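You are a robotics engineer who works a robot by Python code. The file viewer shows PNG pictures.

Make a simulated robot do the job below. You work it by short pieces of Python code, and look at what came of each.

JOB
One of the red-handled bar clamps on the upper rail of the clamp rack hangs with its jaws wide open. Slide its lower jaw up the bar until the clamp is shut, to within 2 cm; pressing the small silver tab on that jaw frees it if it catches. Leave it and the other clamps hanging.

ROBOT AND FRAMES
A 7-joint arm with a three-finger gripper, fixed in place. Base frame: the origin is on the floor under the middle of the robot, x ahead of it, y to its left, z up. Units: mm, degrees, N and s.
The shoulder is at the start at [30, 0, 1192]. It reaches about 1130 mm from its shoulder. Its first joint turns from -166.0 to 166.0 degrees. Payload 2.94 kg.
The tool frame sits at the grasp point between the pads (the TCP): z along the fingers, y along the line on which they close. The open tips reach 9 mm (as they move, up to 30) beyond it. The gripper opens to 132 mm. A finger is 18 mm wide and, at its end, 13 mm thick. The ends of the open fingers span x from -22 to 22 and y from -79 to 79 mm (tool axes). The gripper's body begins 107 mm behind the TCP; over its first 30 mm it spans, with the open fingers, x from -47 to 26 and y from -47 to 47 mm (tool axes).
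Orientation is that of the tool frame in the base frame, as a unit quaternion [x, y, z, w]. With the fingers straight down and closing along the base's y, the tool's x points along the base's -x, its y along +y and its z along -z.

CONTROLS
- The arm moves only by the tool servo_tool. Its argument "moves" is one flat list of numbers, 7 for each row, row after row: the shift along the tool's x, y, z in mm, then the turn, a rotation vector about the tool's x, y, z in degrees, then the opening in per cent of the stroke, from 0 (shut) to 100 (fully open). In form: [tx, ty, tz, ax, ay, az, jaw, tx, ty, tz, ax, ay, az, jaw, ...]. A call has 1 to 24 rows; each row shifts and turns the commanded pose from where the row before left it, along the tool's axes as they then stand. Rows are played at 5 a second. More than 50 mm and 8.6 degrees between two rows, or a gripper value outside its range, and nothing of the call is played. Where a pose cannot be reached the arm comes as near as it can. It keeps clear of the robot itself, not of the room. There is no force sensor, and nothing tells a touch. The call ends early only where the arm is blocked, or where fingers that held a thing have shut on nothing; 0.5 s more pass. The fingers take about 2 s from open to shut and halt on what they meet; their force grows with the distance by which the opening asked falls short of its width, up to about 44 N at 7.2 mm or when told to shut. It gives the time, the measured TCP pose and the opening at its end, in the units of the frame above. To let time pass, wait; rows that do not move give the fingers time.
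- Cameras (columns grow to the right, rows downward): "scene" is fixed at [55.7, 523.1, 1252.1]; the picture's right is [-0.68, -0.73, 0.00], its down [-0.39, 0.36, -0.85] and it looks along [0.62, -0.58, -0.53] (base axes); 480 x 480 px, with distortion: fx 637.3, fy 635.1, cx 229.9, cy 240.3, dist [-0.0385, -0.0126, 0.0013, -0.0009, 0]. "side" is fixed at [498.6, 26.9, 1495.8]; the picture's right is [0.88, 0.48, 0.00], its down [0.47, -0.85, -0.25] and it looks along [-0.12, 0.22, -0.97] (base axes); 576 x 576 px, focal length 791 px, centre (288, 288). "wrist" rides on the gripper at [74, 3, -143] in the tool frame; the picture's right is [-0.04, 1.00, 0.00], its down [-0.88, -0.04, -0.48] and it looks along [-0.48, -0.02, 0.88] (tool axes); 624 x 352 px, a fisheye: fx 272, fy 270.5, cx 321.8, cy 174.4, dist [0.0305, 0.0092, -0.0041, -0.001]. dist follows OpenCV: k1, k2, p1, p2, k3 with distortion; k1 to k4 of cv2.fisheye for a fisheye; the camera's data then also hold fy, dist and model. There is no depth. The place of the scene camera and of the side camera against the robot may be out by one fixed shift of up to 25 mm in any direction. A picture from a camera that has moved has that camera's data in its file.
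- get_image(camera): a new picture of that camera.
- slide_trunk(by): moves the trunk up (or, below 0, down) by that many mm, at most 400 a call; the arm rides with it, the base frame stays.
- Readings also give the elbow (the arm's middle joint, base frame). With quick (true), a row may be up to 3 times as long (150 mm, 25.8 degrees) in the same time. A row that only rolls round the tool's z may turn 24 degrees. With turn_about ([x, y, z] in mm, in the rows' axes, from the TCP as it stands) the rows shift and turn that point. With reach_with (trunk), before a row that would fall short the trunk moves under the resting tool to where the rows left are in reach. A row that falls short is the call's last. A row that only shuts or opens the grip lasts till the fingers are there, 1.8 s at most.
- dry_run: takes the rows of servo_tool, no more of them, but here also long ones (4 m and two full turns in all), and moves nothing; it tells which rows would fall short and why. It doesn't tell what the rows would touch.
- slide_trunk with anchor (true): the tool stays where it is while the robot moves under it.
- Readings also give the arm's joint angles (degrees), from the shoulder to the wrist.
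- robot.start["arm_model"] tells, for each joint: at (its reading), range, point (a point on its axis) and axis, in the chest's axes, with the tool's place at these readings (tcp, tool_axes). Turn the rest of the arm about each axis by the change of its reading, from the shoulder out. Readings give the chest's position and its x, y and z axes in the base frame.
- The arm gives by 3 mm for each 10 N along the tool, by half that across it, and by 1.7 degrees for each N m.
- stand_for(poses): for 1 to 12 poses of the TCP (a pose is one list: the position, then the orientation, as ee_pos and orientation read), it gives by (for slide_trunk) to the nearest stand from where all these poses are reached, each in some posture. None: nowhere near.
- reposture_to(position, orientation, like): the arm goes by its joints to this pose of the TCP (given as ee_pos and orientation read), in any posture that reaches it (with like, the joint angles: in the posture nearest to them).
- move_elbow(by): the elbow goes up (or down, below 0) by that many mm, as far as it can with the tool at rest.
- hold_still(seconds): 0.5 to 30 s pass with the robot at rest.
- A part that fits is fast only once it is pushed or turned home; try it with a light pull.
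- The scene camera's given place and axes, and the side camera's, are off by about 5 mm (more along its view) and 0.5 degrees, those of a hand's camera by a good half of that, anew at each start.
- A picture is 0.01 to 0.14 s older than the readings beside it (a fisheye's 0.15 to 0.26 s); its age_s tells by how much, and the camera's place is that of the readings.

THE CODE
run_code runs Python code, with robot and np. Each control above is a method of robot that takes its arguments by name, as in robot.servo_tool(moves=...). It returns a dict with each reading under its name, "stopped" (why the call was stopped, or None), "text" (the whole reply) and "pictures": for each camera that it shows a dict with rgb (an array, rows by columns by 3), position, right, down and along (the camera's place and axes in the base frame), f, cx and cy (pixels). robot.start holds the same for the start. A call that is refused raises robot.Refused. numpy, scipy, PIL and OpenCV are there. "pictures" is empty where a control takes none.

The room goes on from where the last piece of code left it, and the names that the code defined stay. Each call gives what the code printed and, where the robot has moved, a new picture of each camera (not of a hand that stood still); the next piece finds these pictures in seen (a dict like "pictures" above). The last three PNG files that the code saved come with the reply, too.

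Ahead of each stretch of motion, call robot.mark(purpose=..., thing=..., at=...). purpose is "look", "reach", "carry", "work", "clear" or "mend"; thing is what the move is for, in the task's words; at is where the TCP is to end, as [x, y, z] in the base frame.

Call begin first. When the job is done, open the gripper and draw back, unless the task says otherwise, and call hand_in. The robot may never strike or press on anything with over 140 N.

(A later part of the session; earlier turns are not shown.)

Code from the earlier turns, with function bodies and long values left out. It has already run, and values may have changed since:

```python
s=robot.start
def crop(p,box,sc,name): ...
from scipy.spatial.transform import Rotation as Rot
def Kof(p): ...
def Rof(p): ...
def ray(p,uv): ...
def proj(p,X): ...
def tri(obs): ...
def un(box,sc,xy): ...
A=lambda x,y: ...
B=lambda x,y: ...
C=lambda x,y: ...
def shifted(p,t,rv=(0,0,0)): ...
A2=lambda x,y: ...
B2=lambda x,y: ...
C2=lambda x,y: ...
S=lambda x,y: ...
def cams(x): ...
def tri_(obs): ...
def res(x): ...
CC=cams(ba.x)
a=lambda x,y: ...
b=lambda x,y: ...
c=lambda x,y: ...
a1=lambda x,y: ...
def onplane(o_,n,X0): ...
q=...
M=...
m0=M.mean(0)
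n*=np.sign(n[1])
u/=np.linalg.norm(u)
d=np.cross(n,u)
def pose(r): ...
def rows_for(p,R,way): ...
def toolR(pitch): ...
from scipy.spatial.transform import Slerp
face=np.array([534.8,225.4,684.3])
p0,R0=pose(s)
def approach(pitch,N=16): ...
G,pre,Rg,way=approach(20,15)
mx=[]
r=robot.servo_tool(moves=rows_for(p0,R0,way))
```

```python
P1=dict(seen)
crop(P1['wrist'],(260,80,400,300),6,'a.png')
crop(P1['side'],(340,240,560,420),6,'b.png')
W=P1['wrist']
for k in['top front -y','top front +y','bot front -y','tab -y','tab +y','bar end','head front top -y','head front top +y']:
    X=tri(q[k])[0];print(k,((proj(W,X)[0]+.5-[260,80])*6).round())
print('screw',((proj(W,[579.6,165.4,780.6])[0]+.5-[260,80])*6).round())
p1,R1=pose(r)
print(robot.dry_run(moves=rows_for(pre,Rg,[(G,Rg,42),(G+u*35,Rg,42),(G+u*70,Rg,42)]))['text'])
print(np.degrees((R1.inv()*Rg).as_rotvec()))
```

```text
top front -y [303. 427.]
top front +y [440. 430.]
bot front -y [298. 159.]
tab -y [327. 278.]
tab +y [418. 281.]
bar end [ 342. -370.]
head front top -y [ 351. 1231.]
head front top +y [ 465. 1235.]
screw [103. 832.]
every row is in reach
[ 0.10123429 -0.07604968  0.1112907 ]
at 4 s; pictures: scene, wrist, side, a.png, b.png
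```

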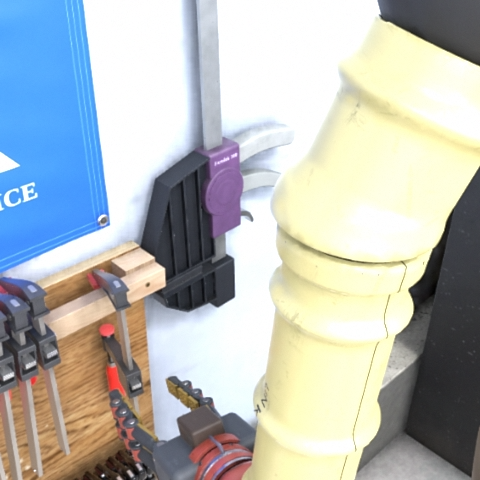

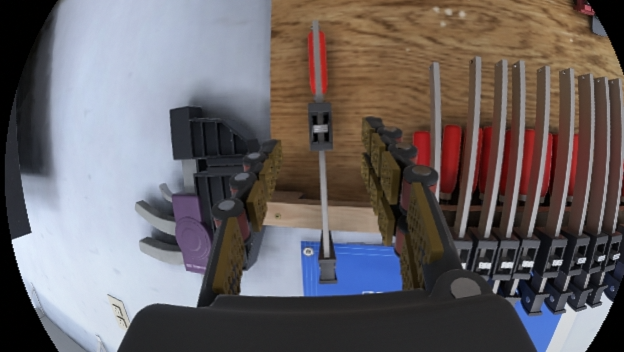

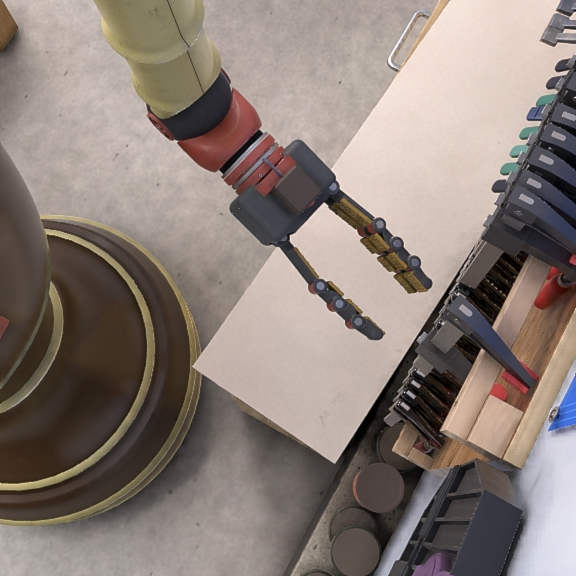

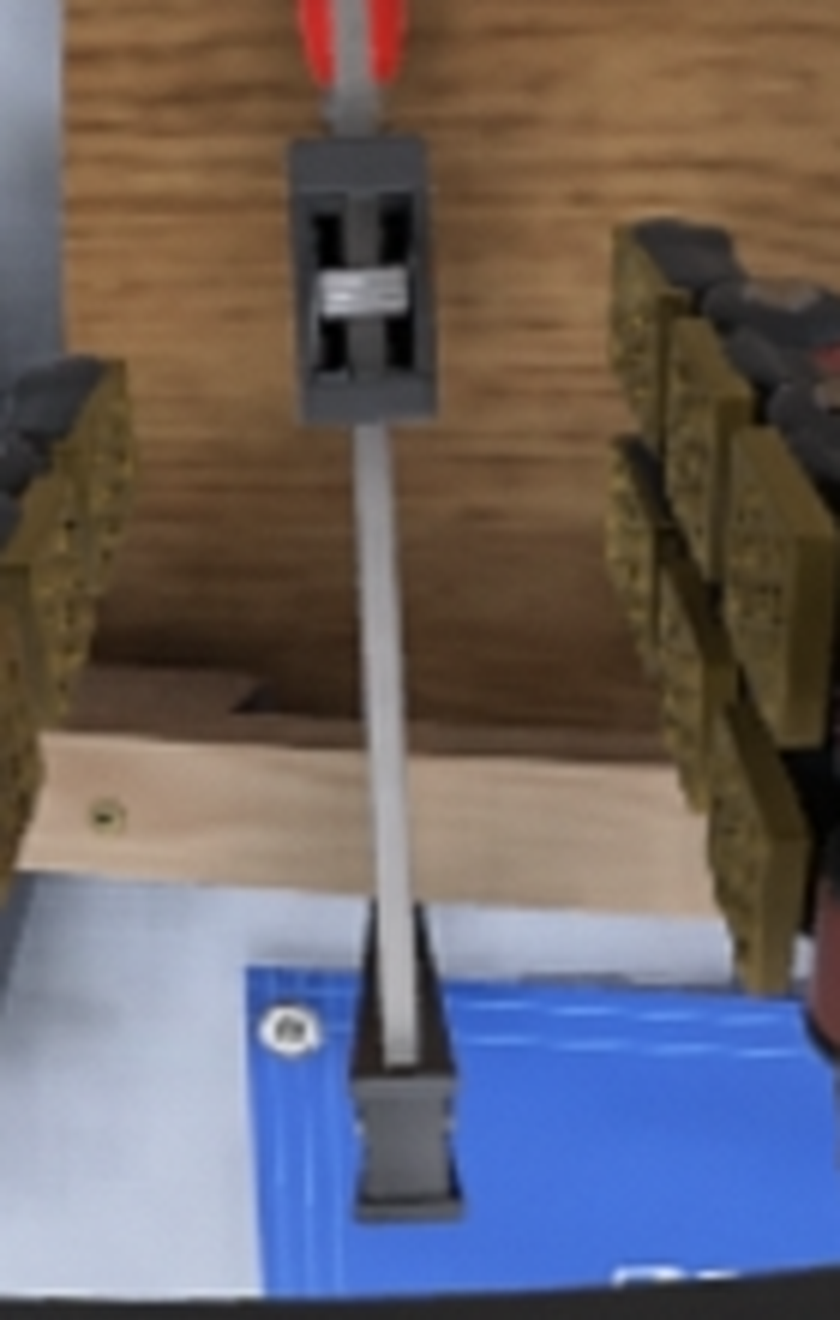

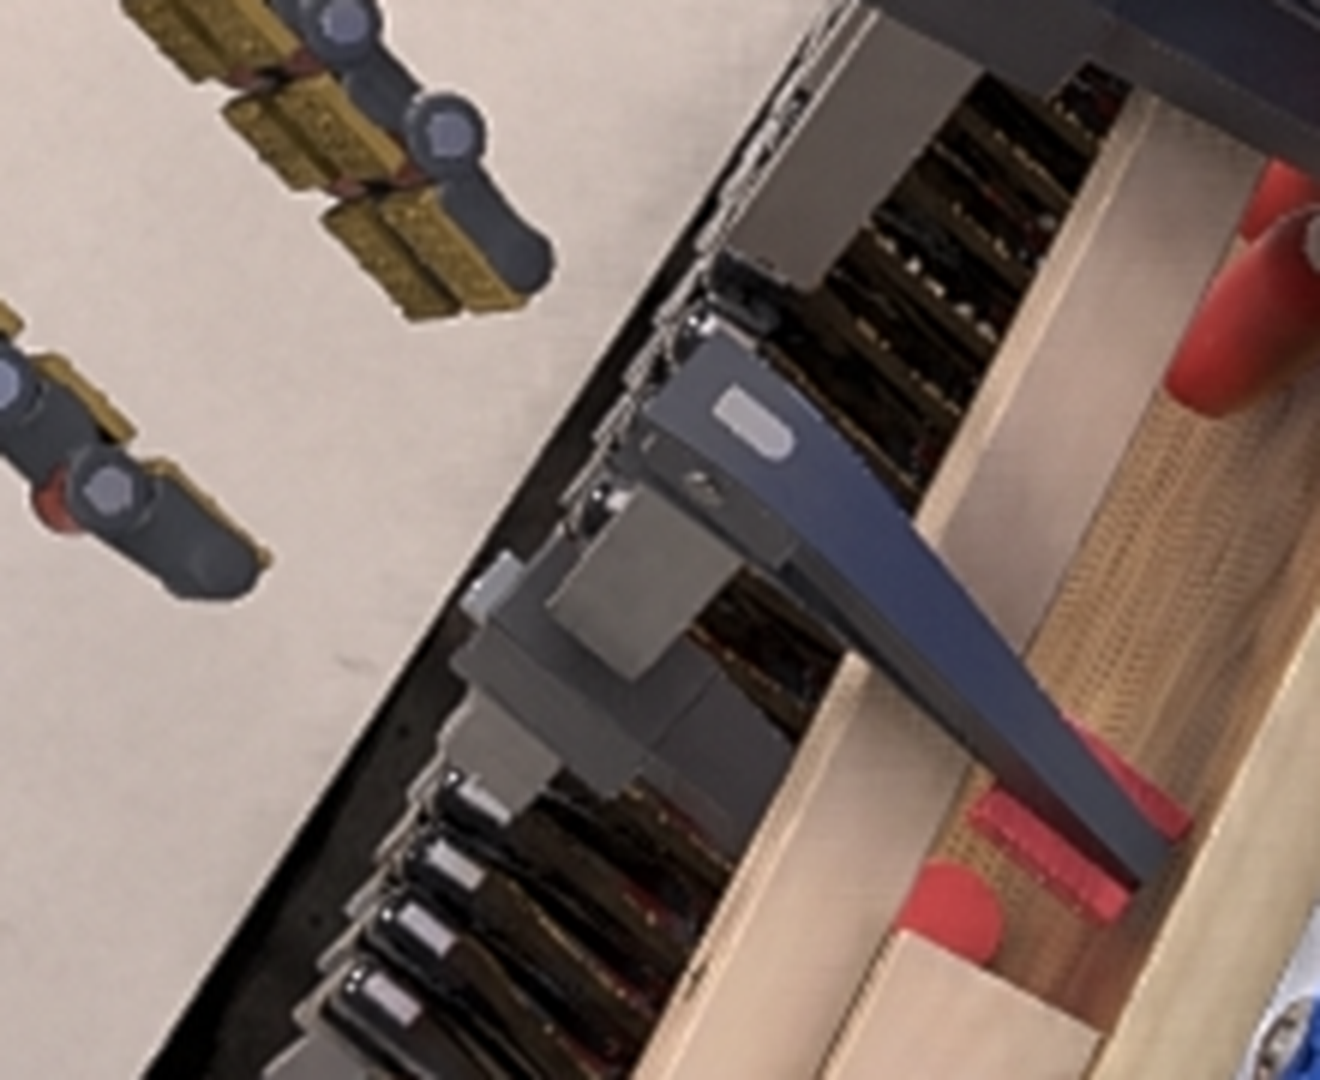

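```python
G=G+[0,0,-1.0]
way=[(p1+(G-p1)*t,Rg,j) for t,j in[(.2,40),(.48,37),(.76,33),(.93,29),(1,26)]]
mv=rows_for(p1,Rg,way)+[0,0,0,0,0,0,0]
r=robot.servo_tool(moves=mv);print(r['text'],G)
def shots():
    return {k:robot.get_image(camera=k)['pictures'][k] for k in('scene','wrist','side')}
def views(P):
    crop(P['scene'],(60,240,200,450),6,'a.png');crop(P['wrist'],(250,60,410,310),5,'b.png');crop(P['side'],(340,240,560,420),6,'c.png')
P2=shots();views(P2)
```

```text
t: 6.3
ee_pos: [533.8, 227.1, 688.5]
orientation: [0.078, 0.808, -0.08, 0.578]
gripper_width: 19.6
joint angles: [-48.0, 41.6, 87.2, 45.4, -116.8, 68.8, 172.3]
elbow: [226.4, 219.6, 1181.3]
joints allow a turn about the tool's z of: [0.0, -360.0]
trunk travel left (down, up): [-256.0, 284.0]
chest position: [3.7, 4.6, 1187.9]
chest axes: [[1.0, -0.0001, -0.0033], [0.0001, 1.0, -0.0035], [0.0033, 0.0035, 1.0]] [533.65808575 225.86069753 688.39937913]
at 6 s; pictures: scene, wrist, side, a.png, b.png, c.png
```

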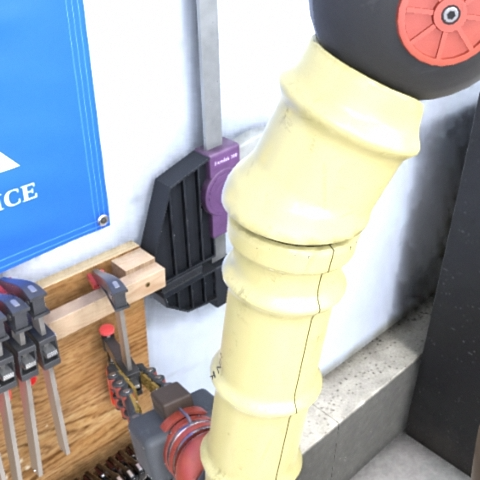

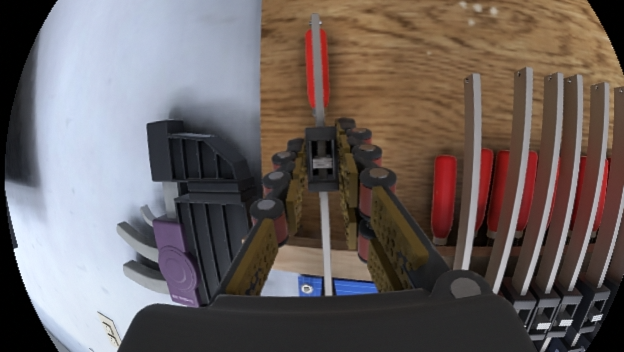

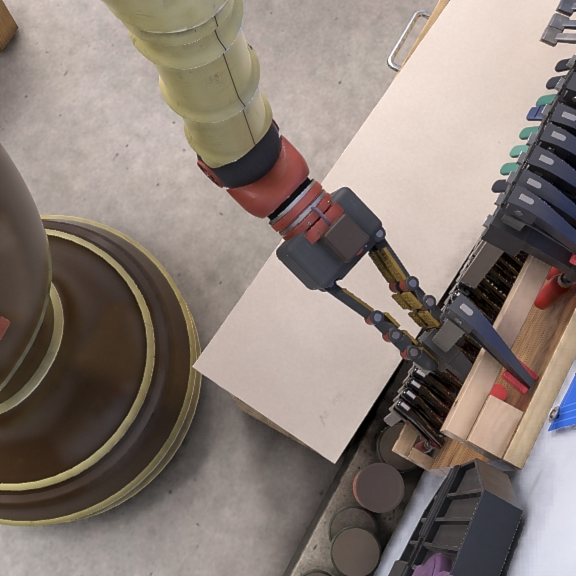

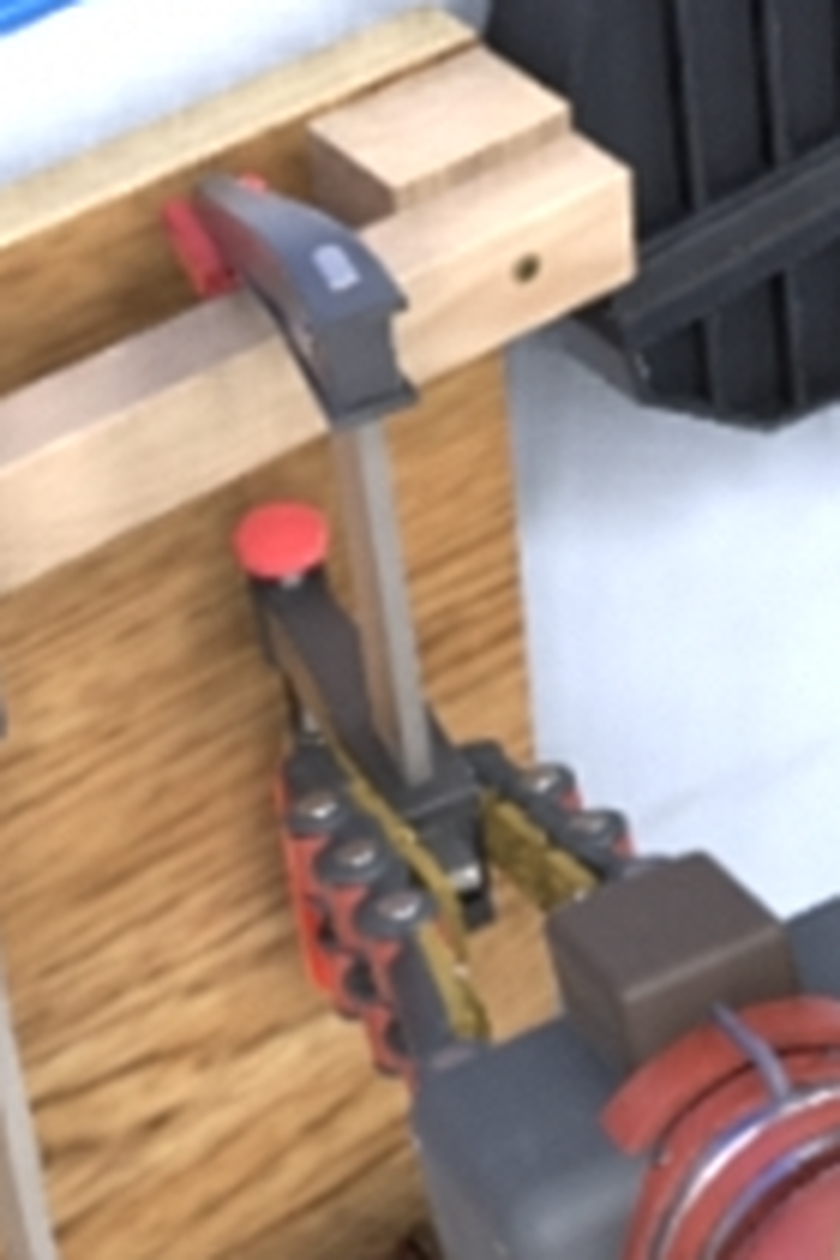

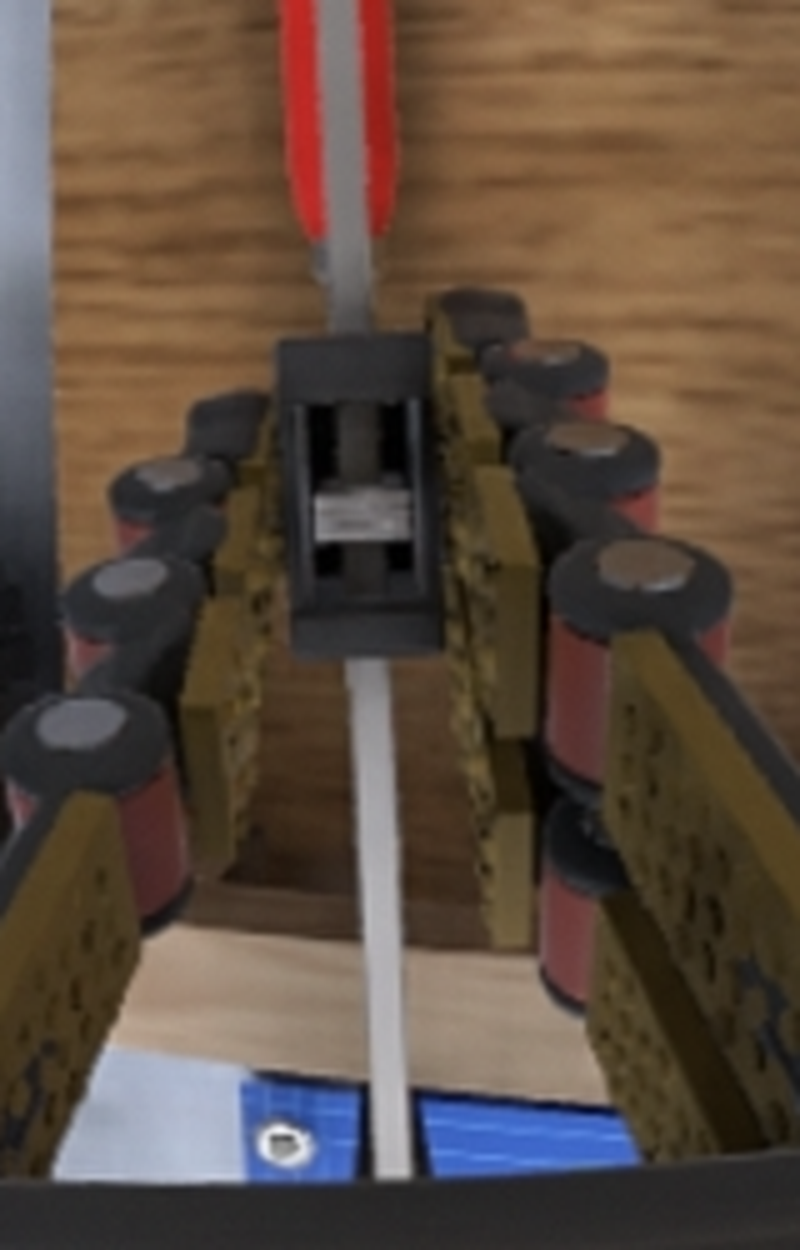

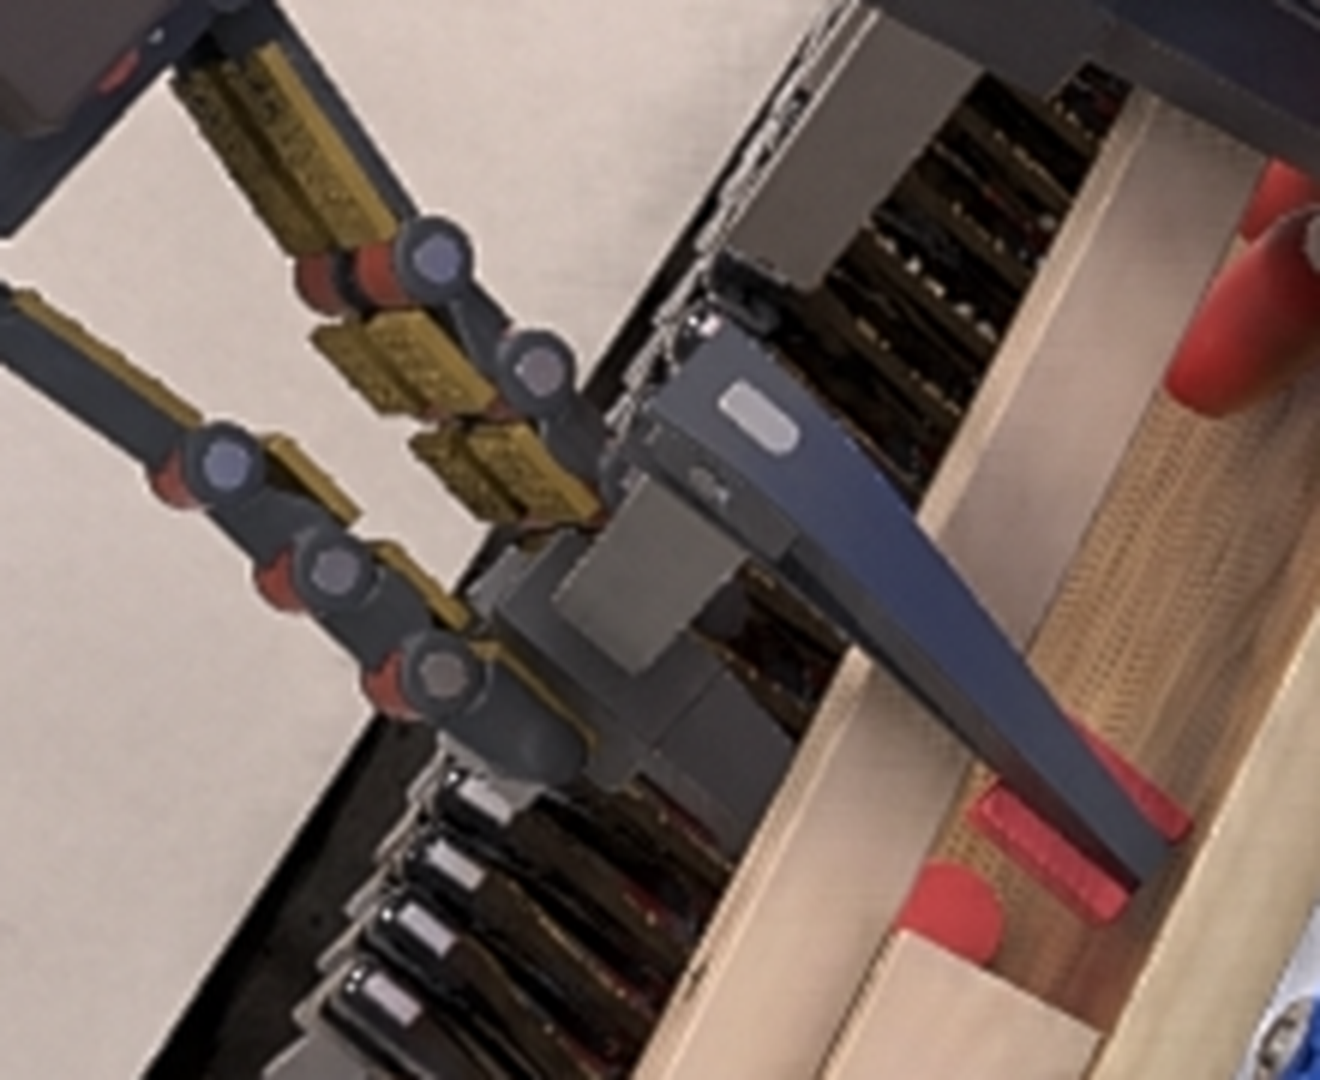

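```python
p2,R2=pose(r)
robot.mark(purpose='work',thing='lower jaw of the open bar clamp',at=[float(v) for v in p2+u*65])
r=robot.servo_tool(moves=rows_for(p2,R2,[(p2+u*t,R2,0) for t in(3,7,12,16)]));print(r['text'])
P3=shots();views(P3)
```

```text
t: 8.2
ee_pos: [531.7, 226.8, 706.7]
orientation: [0.074, 0.81, -0.079, 0.577]
gripper_width: 19.6
joint angles: [-48.2, 39.0, 86.9, 48.7, -117.1, 68.9, 172.6]
elbow: [225.4, 218.0, 1205.0]
joints allow a turn about the tool's z of: [0.0, -360.0]
trunk travel left (down, up): [-256.0, 284.0]
chest position: [5.4, 4.7, 1194.0]
chest axes: [[1.0, 0.0, -0.0037], [0.0, 1.0, -0.0038], [0.0037, 0.0038, 1.0]]
at 8 s; pictures: scene, wrist, side, a.png, b.png, c.png
```

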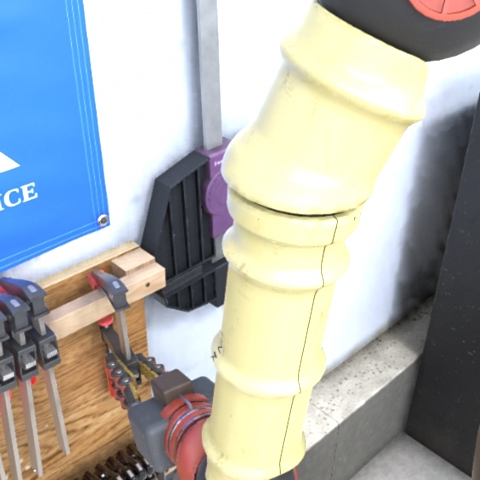

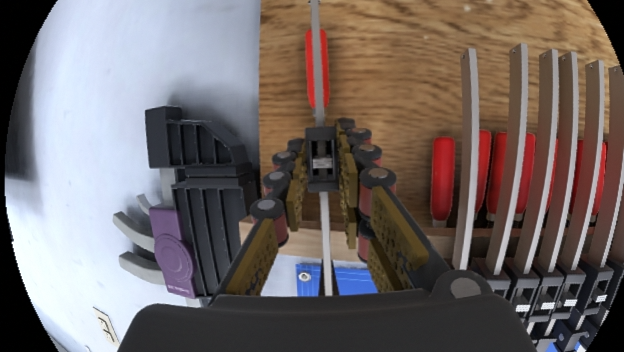

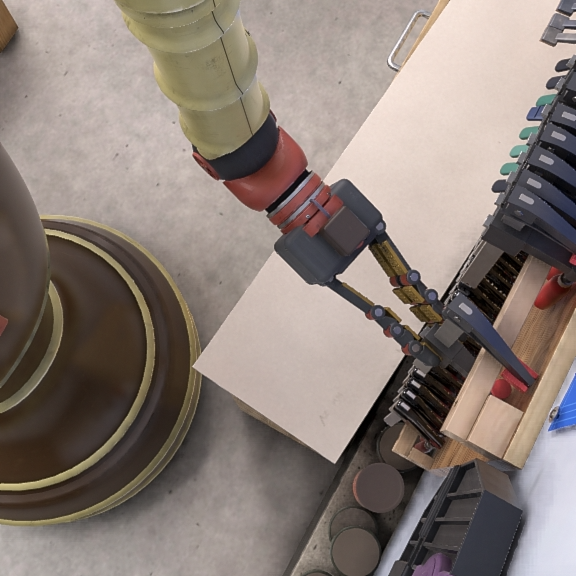

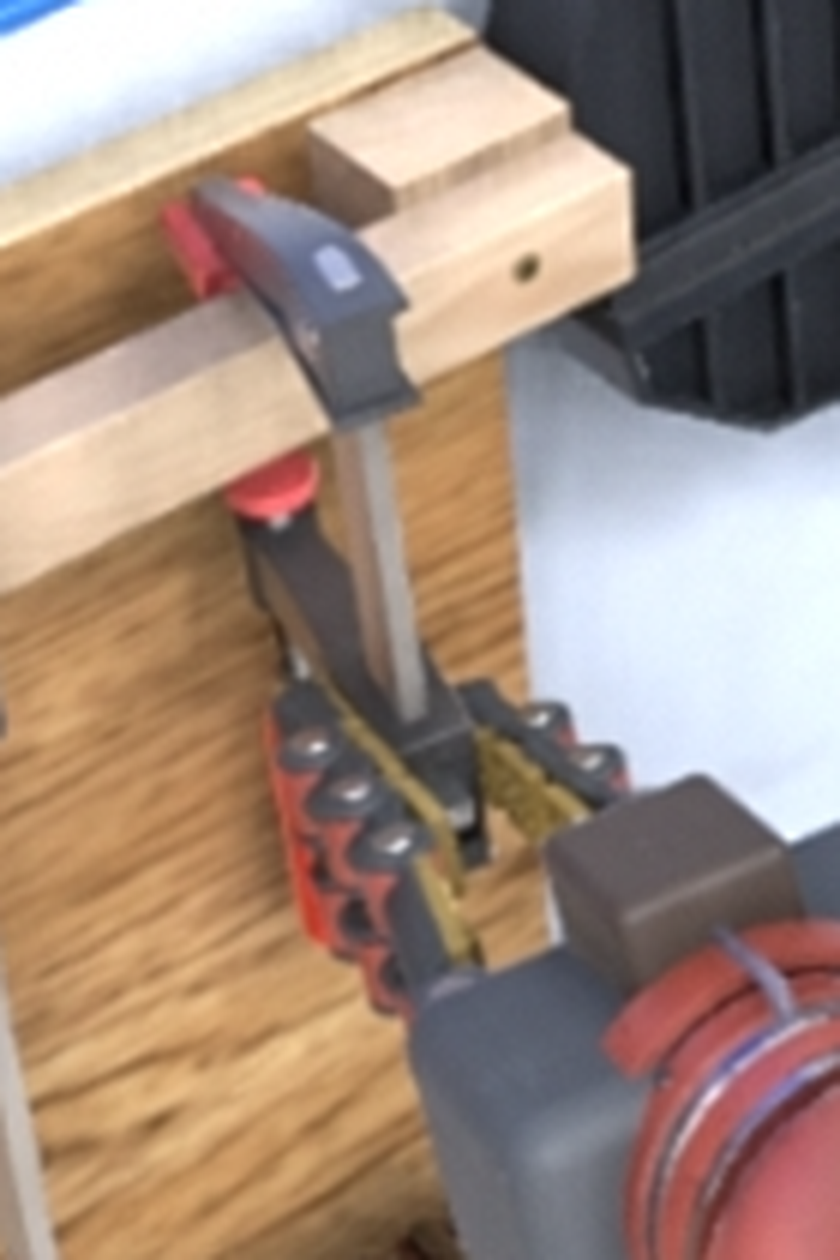

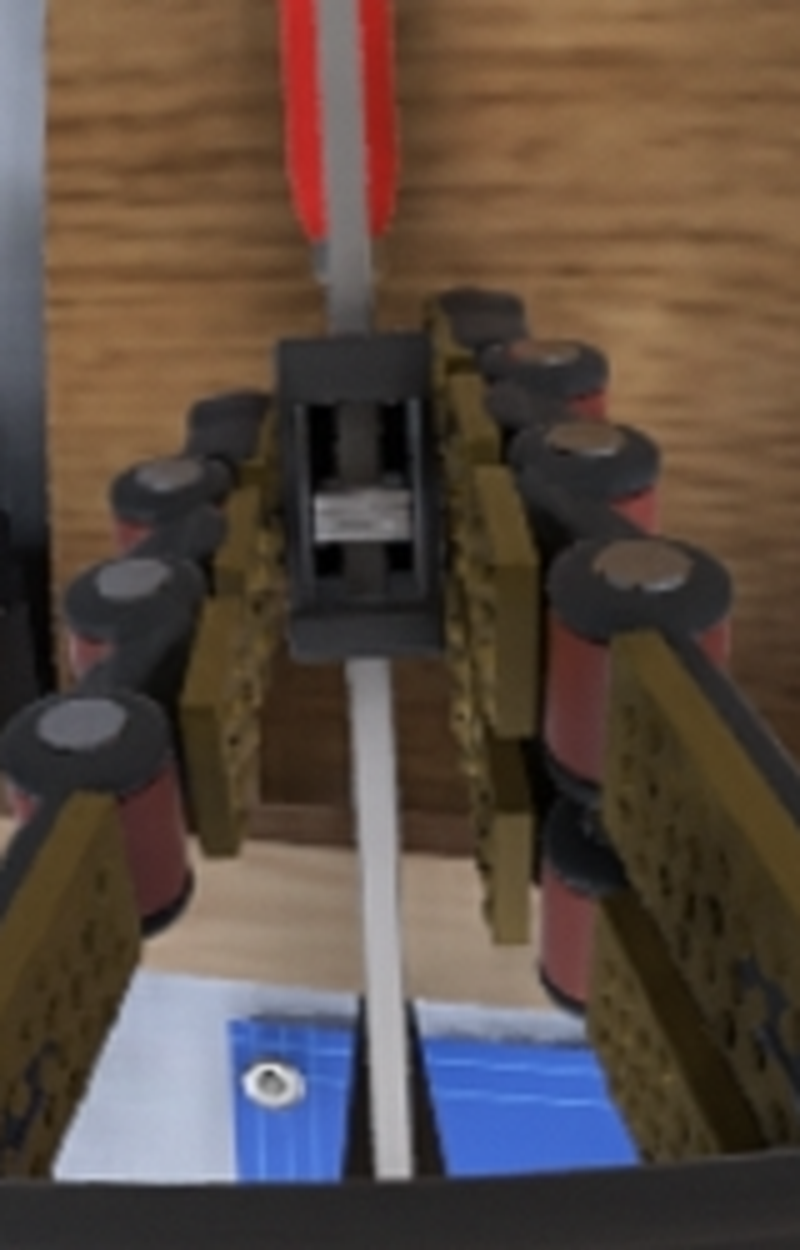

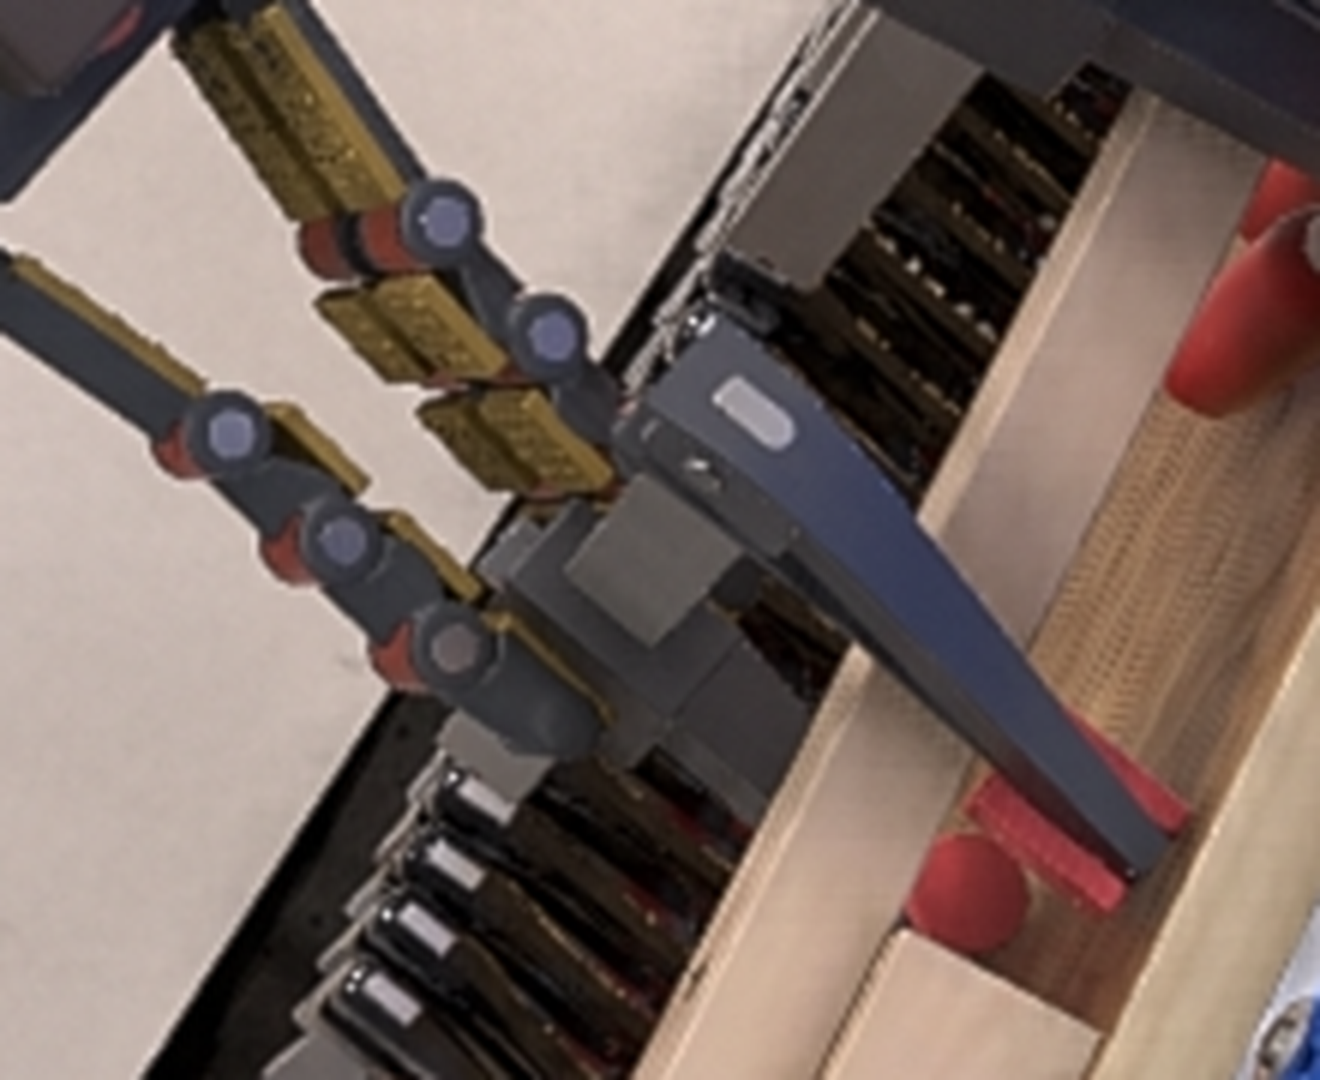

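```python
p3,R3=pose(r)
end=p2+u*63
r=robot.servo_tool(moves=rows_for(p3,R3,[(p3+(end-p3)*t,R3,0) for t in(.1,.26,.44,.62,.77,.88,.95,1)]));print(r['text'],end)
P4=shots();views(P4)
```

```text
t: 10.1
ee_pos: [532.0, 229.9, 750.2]
orientation: [0.077, 0.809, -0.08, 0.577]
gripper_width: 19.6
joint angles: [-48.4, 30.3, 88.2, 54.7, -116.1, 68.2, 171.2]
elbow: [223.0, 212.8, 1245.6]
joints allow a turn about the tool's z of: [0.0, -360.0]
trunk travel left (down, up): [-256.0, 284.0]
chest position: [5.0, 4.5, 1194.1]
chest axes: [[1.0, 0.0, -0.0033], [0.0, 1.0, -0.0036], [0.0033, 0.0036, 1.0]] [532.91296039 229.87700889 751.43251451]
at 10 s; pictures: scene, wrist, side, a.png, b.png, c.png
```

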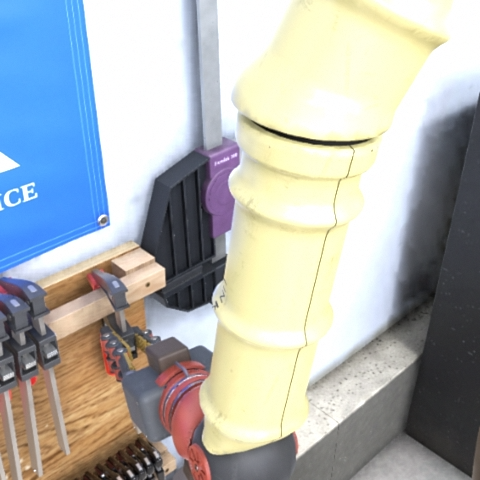

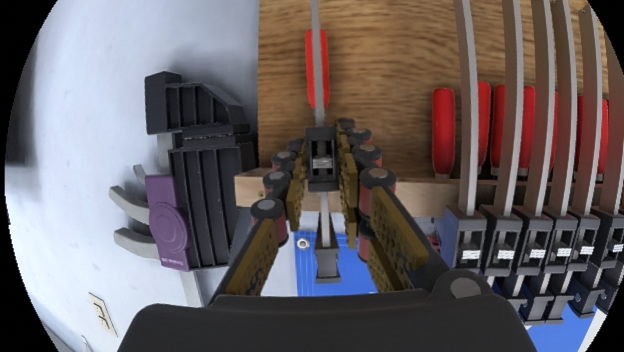

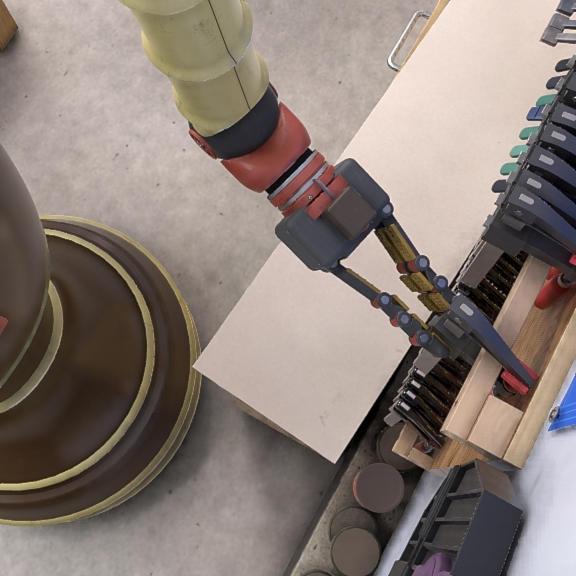

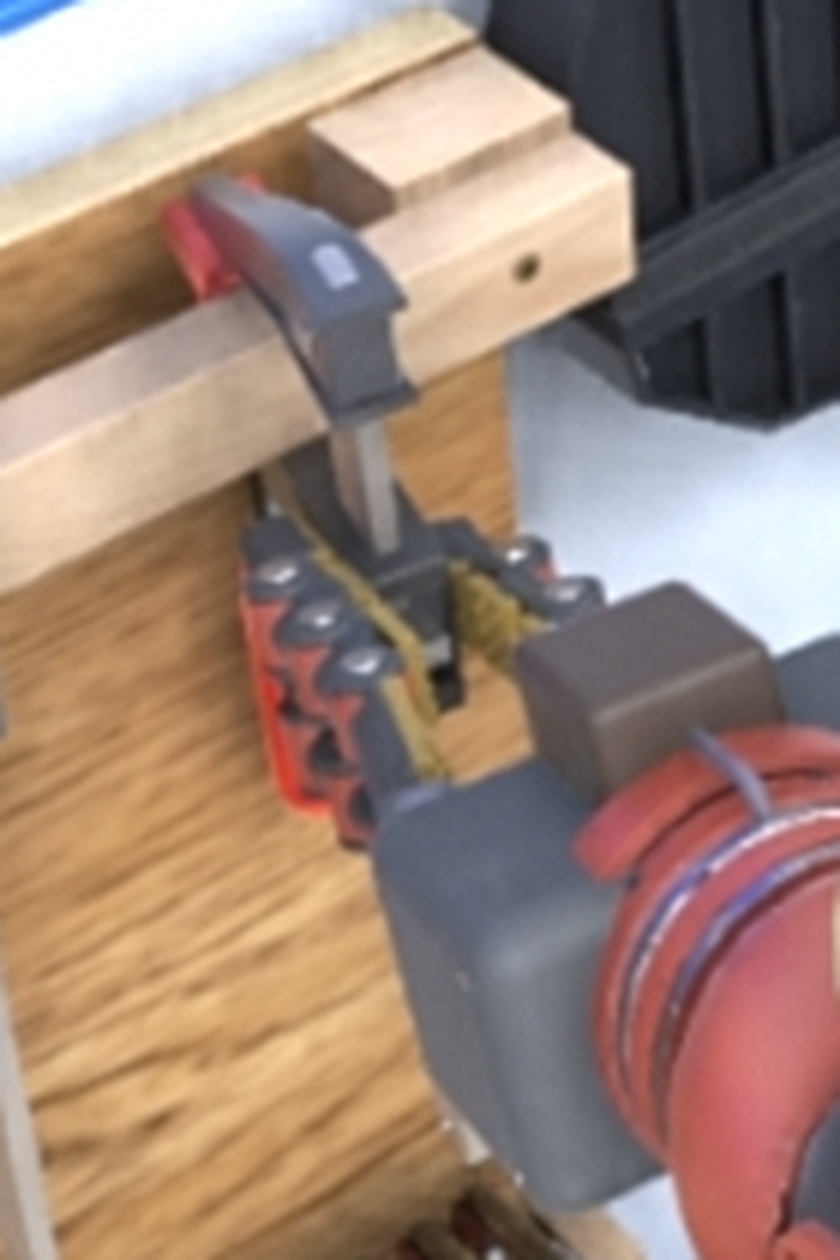

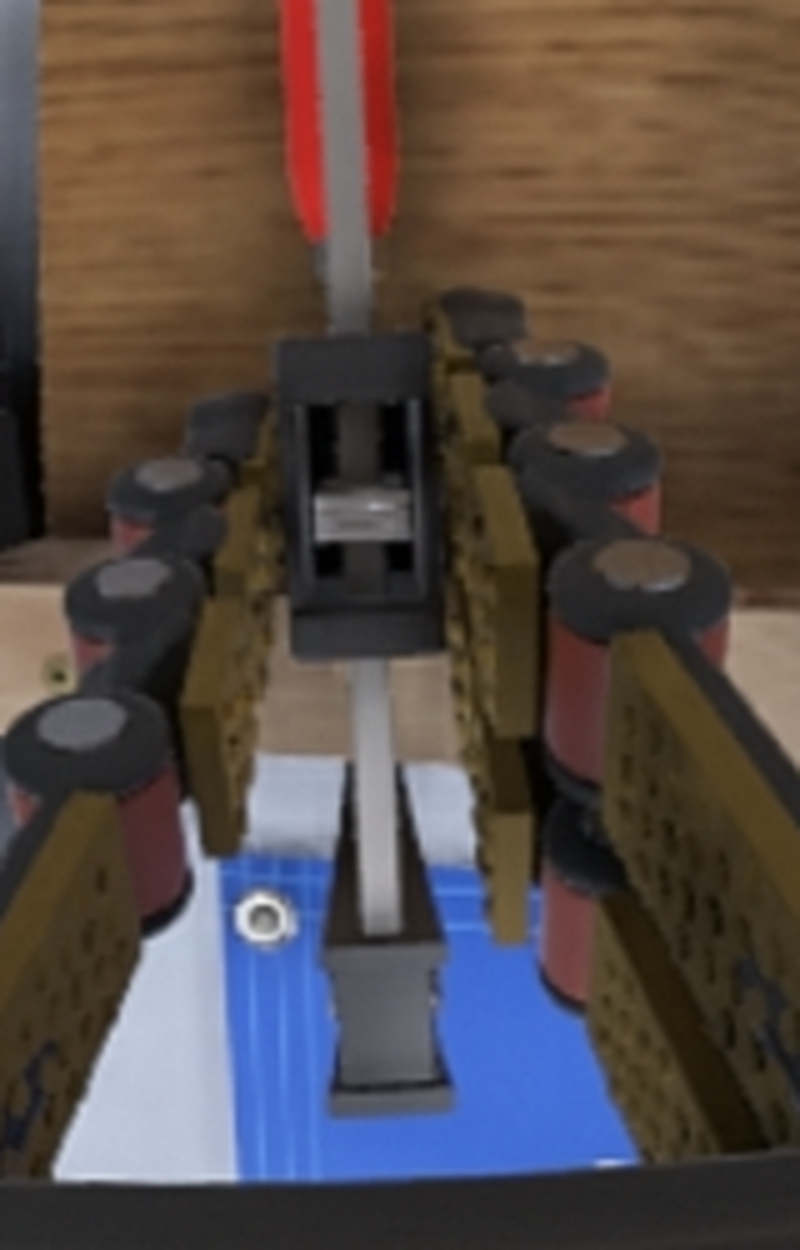

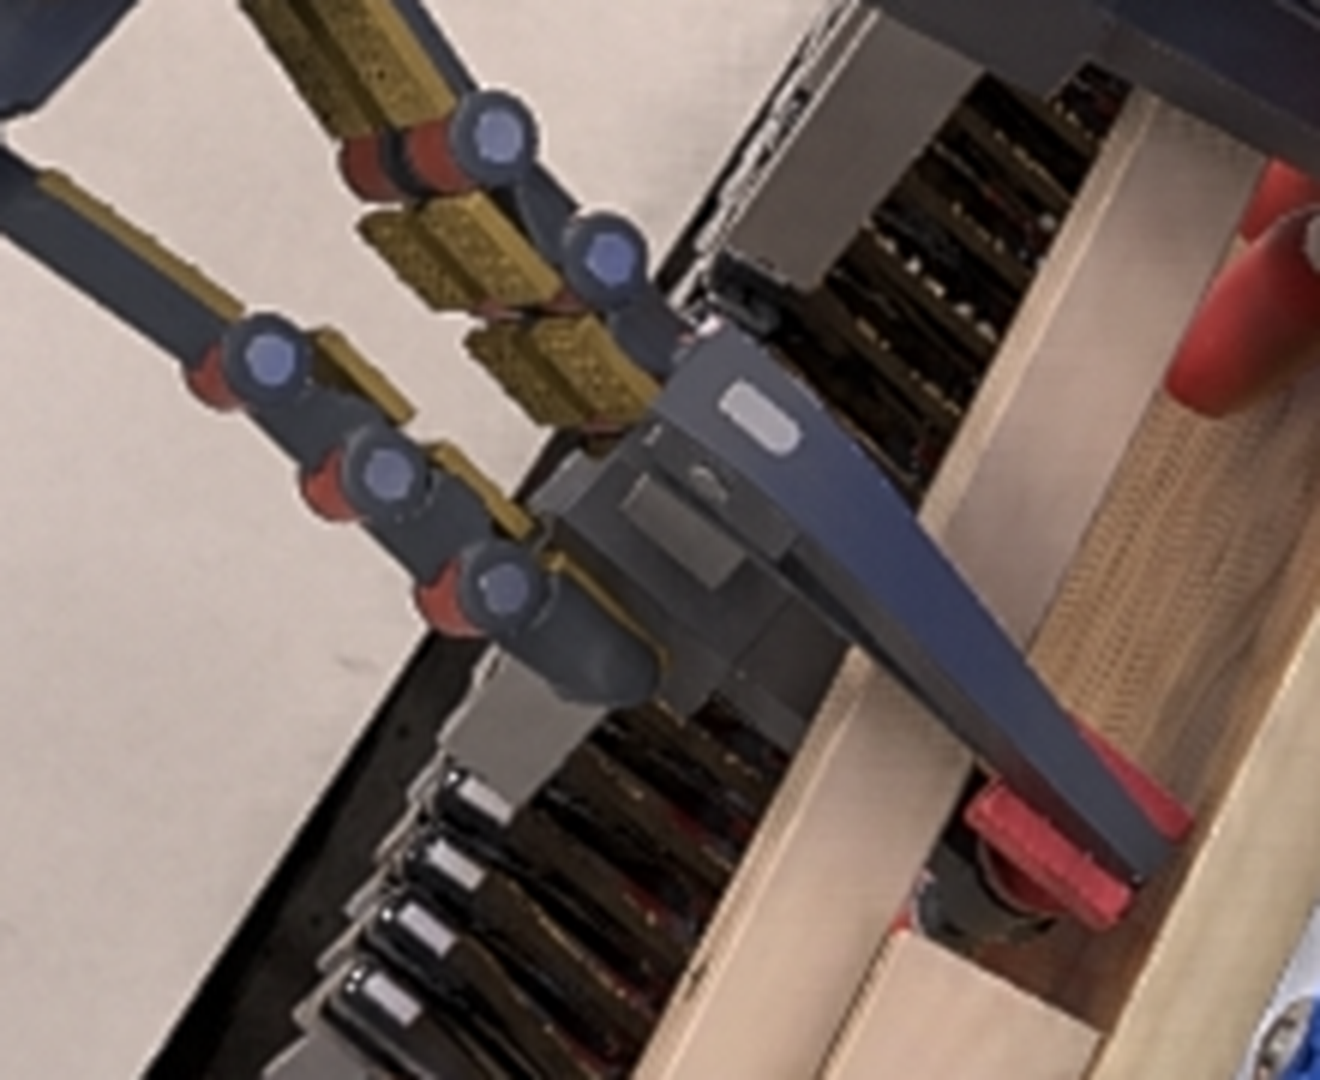

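```python
p4,R4=pose(r)
W=P4['wrist']
w=lambda x,y:(W,un((250,60),5,(x,y)))
F=face+u*62+[-0.5,0,0]
print([onplane(w(*xy),d,F) for xy in[(352,336),(367,656),(386,944),(392,1112)]])
print('rail',[onplane(w(*xy),[1,0,0],[580,0,0]) for xy in[(30,583),(770,607),(300,755),(440,762),(58,675)]])
def withrgb(c,P): q_=dict(c);q_['rgb']=P['rgb'];return q_
crop(P4['scene'],(75,255,145,345),14,'a.png')
crop(P4['side'],(480,350,550,410),16,'b.png')
crop(P4['wrist'],(400,170,560,340),7,'c.png')
s6=lambda x,y:(CC['scene'],un((60,240),6,(x,y)))
print('arm edge',[onplane(s6(*xy),n,m0+n*9) for xy in[(283,462),(310,510),(372,587)]])
```

```text
[array([533.8, 227.5, 723.8]), array([533.3, 229.4, 762.2]), array([533. , 232. , 799.8]), array([532.6, 233.1, 824.8])]
rail [array([580. , 160.5, 764.1]), array([580. , 280. , 762.8]), array([580. , 207.5, 790.4]), array([580. , 230.3, 789.9]), array([580. , 165. , 779.7])]
arm edge [array([577.2, 228.7, 764.9]), array([564. , 231.5, 762.3]), array([531.5, 238.8, 767.4])]
at 10 s; pictures: a.png, b.png, c.png
```

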